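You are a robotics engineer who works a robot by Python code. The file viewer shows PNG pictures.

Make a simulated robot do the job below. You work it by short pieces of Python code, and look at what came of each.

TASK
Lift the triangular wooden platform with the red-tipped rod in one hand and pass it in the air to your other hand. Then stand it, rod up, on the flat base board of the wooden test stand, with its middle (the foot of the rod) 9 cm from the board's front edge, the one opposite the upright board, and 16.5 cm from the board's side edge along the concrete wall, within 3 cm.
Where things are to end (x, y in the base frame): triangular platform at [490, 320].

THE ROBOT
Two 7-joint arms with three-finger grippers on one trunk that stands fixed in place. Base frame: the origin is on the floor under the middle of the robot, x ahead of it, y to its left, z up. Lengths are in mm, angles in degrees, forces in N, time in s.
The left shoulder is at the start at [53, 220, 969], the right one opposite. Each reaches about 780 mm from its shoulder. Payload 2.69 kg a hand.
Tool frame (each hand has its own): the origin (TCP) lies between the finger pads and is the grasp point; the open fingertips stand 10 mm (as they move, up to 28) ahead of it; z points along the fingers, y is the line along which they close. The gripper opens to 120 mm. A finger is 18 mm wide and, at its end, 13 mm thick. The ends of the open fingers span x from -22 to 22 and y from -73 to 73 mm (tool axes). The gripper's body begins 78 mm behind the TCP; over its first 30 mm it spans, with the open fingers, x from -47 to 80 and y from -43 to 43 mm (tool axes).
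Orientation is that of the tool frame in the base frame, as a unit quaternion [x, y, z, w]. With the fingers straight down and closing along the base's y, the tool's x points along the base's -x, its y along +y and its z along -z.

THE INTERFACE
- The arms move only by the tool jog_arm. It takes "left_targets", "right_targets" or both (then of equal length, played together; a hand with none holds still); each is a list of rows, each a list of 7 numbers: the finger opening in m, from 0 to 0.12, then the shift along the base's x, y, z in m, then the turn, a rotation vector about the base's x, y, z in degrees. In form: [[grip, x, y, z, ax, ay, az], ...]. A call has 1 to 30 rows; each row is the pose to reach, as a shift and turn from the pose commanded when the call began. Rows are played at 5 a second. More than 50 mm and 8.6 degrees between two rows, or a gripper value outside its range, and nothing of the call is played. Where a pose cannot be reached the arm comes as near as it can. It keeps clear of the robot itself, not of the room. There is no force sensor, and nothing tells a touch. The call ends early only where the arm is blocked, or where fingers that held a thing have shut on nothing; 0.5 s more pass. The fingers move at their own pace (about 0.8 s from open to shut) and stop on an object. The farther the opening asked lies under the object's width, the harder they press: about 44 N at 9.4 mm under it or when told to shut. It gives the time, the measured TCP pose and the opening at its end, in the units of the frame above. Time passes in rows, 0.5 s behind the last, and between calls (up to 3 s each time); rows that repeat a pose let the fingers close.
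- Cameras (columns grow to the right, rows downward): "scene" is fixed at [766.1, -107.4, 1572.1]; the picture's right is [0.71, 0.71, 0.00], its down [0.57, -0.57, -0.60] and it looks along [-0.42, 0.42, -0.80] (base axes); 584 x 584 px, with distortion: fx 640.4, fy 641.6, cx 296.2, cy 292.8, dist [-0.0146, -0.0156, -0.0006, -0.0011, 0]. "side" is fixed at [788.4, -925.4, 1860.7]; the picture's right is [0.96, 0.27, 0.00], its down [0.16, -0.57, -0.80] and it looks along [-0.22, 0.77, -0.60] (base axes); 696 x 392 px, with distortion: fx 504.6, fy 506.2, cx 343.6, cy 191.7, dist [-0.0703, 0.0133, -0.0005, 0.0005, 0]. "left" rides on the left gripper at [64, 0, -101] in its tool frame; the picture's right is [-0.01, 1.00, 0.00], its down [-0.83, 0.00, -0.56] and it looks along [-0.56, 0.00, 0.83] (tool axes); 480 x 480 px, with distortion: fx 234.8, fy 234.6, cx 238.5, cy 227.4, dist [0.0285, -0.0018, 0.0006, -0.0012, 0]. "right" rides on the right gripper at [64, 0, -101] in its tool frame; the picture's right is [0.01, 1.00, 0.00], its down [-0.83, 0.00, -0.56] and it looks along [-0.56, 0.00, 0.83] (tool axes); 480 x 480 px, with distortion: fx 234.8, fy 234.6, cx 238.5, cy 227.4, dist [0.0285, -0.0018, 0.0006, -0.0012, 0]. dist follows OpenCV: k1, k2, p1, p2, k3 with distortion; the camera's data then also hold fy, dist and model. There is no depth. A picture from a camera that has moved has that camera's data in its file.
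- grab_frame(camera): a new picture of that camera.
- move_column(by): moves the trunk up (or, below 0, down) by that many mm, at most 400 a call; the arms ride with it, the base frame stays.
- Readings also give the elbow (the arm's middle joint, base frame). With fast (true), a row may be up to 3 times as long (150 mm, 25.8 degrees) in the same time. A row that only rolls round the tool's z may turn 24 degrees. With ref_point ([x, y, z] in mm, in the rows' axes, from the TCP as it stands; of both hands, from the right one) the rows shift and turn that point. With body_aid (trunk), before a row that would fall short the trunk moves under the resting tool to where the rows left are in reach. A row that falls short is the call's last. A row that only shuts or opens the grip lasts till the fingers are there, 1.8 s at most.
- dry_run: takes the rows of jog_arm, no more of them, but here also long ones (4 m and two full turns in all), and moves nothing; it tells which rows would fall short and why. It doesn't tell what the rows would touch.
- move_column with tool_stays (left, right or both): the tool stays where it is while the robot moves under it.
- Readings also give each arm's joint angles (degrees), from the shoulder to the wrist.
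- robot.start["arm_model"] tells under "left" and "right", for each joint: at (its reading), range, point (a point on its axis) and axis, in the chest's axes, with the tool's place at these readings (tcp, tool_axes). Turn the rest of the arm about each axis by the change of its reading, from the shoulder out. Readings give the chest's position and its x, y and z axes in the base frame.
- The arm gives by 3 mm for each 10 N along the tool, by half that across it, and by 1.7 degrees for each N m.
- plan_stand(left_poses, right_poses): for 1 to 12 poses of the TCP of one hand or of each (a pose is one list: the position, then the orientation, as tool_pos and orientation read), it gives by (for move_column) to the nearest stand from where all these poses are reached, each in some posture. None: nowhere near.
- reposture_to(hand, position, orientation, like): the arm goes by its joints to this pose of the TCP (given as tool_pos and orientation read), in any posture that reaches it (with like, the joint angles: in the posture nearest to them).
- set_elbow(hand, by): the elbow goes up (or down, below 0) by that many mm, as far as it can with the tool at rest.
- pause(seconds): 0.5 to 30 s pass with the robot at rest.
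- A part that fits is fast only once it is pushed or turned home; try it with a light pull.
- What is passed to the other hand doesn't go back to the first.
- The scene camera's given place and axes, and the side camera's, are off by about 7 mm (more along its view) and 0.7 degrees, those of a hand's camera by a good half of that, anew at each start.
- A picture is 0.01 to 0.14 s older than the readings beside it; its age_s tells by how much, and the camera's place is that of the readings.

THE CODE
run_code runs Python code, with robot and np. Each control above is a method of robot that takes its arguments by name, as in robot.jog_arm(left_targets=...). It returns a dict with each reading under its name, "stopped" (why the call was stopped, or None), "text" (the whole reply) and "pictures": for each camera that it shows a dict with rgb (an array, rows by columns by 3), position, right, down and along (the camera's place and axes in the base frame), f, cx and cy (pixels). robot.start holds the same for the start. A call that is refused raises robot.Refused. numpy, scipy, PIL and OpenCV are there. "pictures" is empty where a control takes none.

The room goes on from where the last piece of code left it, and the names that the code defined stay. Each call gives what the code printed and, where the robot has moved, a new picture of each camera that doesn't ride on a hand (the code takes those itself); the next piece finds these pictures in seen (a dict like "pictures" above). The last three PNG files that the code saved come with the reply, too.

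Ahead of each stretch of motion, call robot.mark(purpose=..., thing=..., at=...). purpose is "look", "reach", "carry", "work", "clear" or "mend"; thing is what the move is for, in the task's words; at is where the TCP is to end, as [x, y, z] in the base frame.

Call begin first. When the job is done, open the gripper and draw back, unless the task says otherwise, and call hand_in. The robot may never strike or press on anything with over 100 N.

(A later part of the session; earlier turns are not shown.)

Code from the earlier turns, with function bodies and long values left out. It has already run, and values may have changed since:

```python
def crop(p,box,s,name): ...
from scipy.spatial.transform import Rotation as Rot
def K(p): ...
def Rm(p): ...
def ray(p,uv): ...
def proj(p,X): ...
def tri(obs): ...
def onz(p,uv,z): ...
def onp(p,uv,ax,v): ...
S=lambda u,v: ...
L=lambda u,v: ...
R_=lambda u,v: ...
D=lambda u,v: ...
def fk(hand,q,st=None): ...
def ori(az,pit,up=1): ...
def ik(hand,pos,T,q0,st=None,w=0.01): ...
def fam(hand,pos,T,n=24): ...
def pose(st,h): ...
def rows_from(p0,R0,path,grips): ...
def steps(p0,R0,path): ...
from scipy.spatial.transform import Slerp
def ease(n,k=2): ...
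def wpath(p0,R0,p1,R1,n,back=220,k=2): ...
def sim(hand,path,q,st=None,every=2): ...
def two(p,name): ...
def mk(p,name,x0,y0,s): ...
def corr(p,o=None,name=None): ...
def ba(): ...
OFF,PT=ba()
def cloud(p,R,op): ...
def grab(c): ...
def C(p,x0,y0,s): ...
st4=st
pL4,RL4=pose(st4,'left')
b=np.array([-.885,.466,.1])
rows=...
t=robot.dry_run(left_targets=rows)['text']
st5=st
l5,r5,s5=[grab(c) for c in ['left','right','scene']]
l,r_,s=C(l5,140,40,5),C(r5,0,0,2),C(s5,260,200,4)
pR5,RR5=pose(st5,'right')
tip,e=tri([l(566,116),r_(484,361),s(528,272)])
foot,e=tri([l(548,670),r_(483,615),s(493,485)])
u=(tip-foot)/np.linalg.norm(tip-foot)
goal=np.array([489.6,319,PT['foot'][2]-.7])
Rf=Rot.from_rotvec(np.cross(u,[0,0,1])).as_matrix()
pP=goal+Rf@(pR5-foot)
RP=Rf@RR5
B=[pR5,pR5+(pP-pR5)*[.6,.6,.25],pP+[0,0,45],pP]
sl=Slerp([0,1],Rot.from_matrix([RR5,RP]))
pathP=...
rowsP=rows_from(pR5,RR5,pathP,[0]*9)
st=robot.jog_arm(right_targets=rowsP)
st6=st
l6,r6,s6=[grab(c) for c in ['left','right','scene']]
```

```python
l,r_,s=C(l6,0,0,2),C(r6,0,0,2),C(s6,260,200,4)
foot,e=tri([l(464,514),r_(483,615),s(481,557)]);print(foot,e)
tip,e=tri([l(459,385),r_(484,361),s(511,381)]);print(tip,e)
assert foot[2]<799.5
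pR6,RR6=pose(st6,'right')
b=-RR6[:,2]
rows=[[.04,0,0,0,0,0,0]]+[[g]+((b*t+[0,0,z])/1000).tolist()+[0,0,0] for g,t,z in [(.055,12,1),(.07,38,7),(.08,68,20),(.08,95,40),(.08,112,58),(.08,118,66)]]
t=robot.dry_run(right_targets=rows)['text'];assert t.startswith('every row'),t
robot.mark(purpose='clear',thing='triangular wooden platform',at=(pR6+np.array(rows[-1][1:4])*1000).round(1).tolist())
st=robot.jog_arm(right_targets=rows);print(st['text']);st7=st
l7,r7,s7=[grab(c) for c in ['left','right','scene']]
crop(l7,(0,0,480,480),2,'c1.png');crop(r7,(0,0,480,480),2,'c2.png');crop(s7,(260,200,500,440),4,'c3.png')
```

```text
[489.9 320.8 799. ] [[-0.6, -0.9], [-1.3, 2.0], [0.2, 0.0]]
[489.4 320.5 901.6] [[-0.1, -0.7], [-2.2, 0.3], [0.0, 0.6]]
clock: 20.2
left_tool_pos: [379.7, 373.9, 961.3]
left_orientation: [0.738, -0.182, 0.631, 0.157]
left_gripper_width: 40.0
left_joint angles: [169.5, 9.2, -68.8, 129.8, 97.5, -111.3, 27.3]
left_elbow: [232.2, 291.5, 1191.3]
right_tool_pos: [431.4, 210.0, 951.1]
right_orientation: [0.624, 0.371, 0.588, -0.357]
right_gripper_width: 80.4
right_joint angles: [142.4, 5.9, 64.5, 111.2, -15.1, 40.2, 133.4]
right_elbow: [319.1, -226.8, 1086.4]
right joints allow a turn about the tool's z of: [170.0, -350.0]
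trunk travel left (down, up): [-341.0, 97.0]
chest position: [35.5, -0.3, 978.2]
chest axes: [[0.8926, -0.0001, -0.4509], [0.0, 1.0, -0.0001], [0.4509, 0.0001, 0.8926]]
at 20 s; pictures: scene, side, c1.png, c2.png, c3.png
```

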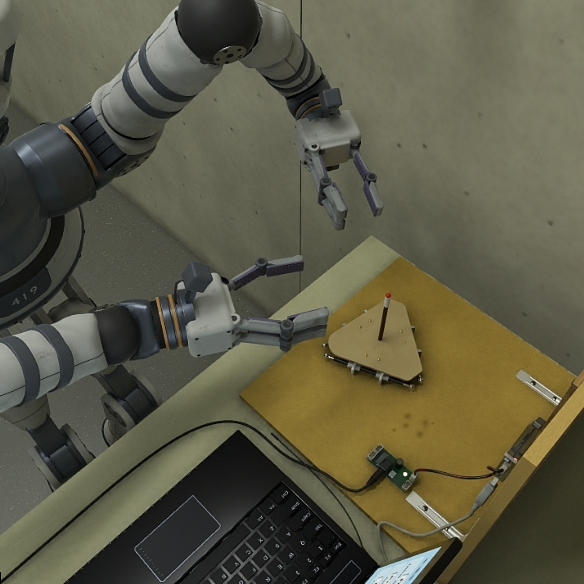

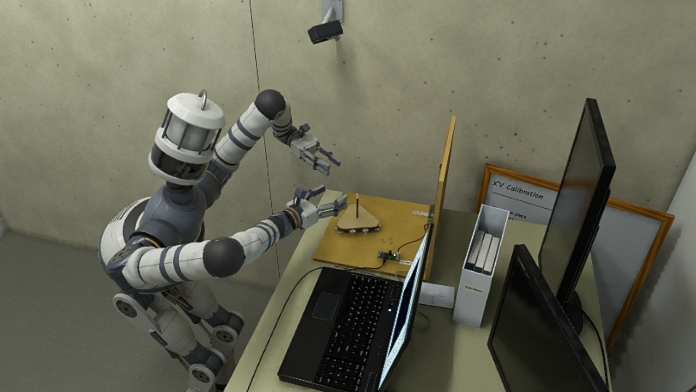

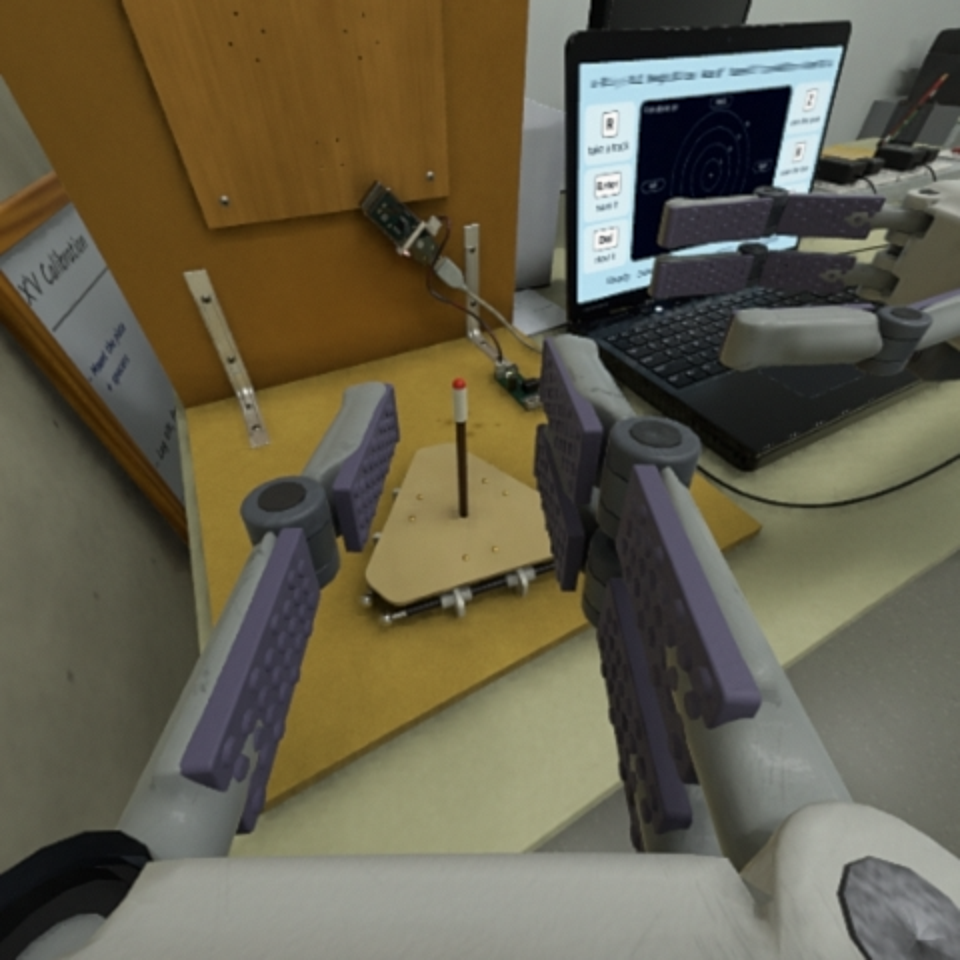

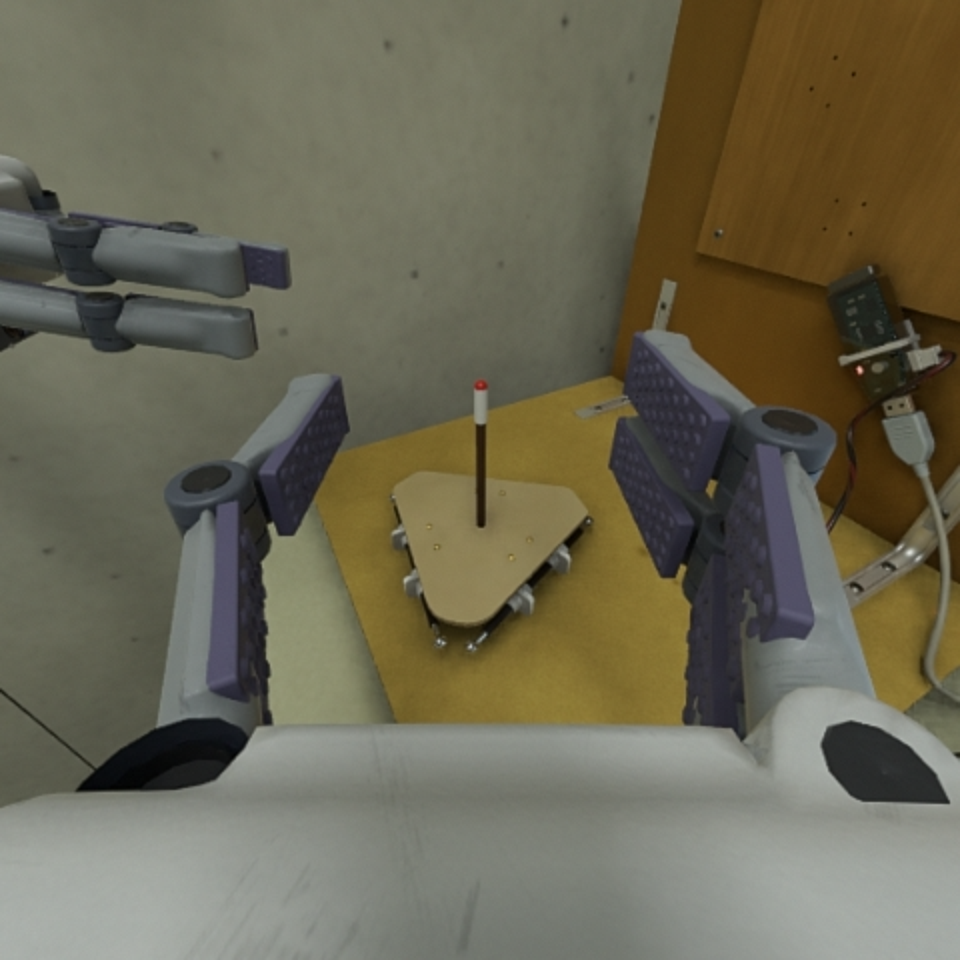

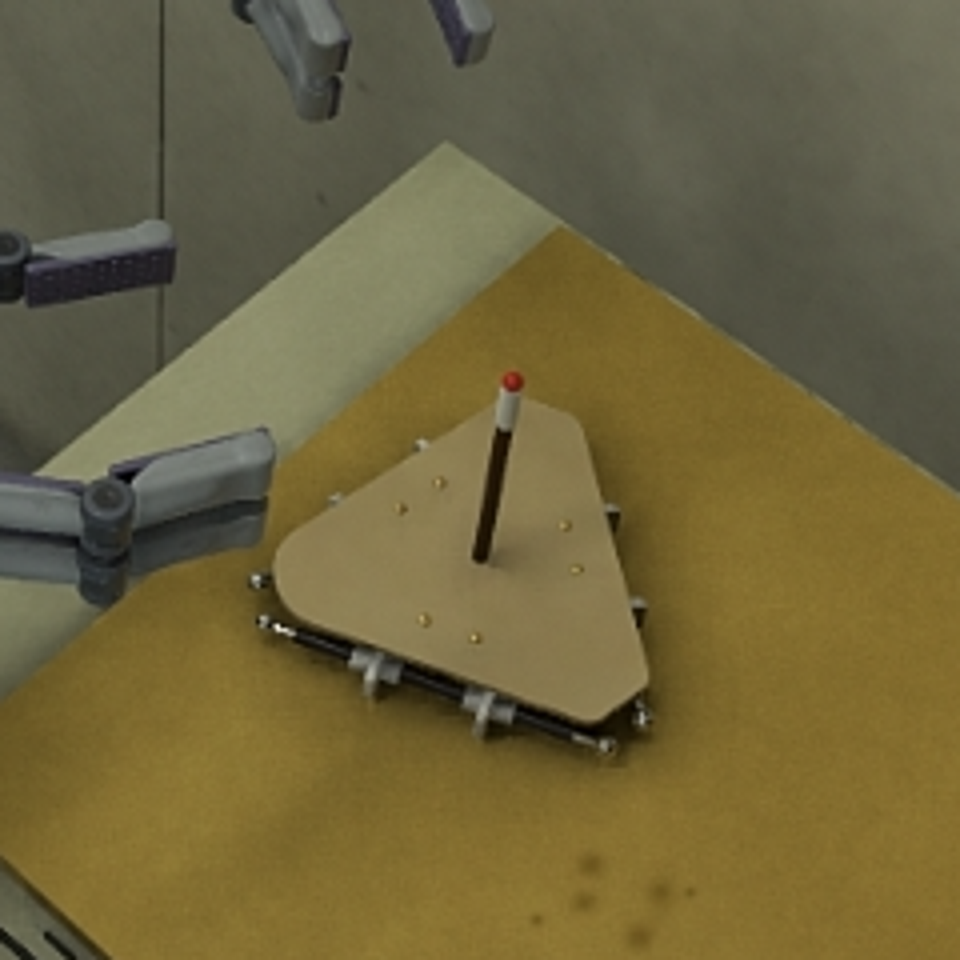

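```python
l,r_,s=C(l7,0,0,2),C(r7,0,0,2),C(s7,260,200,4)
foot,e=tri([l(464,514),r_(481,523),s(481,557)]);print(foot,e)
tip,e=tri([l(459,385),r_(481,386),s(512,382)]);print(tip,e)
print('from front edge',foot[0]-PT['FL'][0],'from wall-side edge',PT['FL'][1]-foot[1])
```

```text
[489.7 320.6 798.2] [[-0.3, -0.6], [-0.7, 0.3], [0.0, 0.3]]
[489.6 320.7 900.8] [[-0.1, -0.4], [-0.9, -0.3], [-0.1, 0.8]]
from front edge 90.46256115784735 from wall-side edge 162.26078119587356
at 20 s; pictures: none, as the robot has not moved
```

Request:
hand_in()

```text
Handed in.
```

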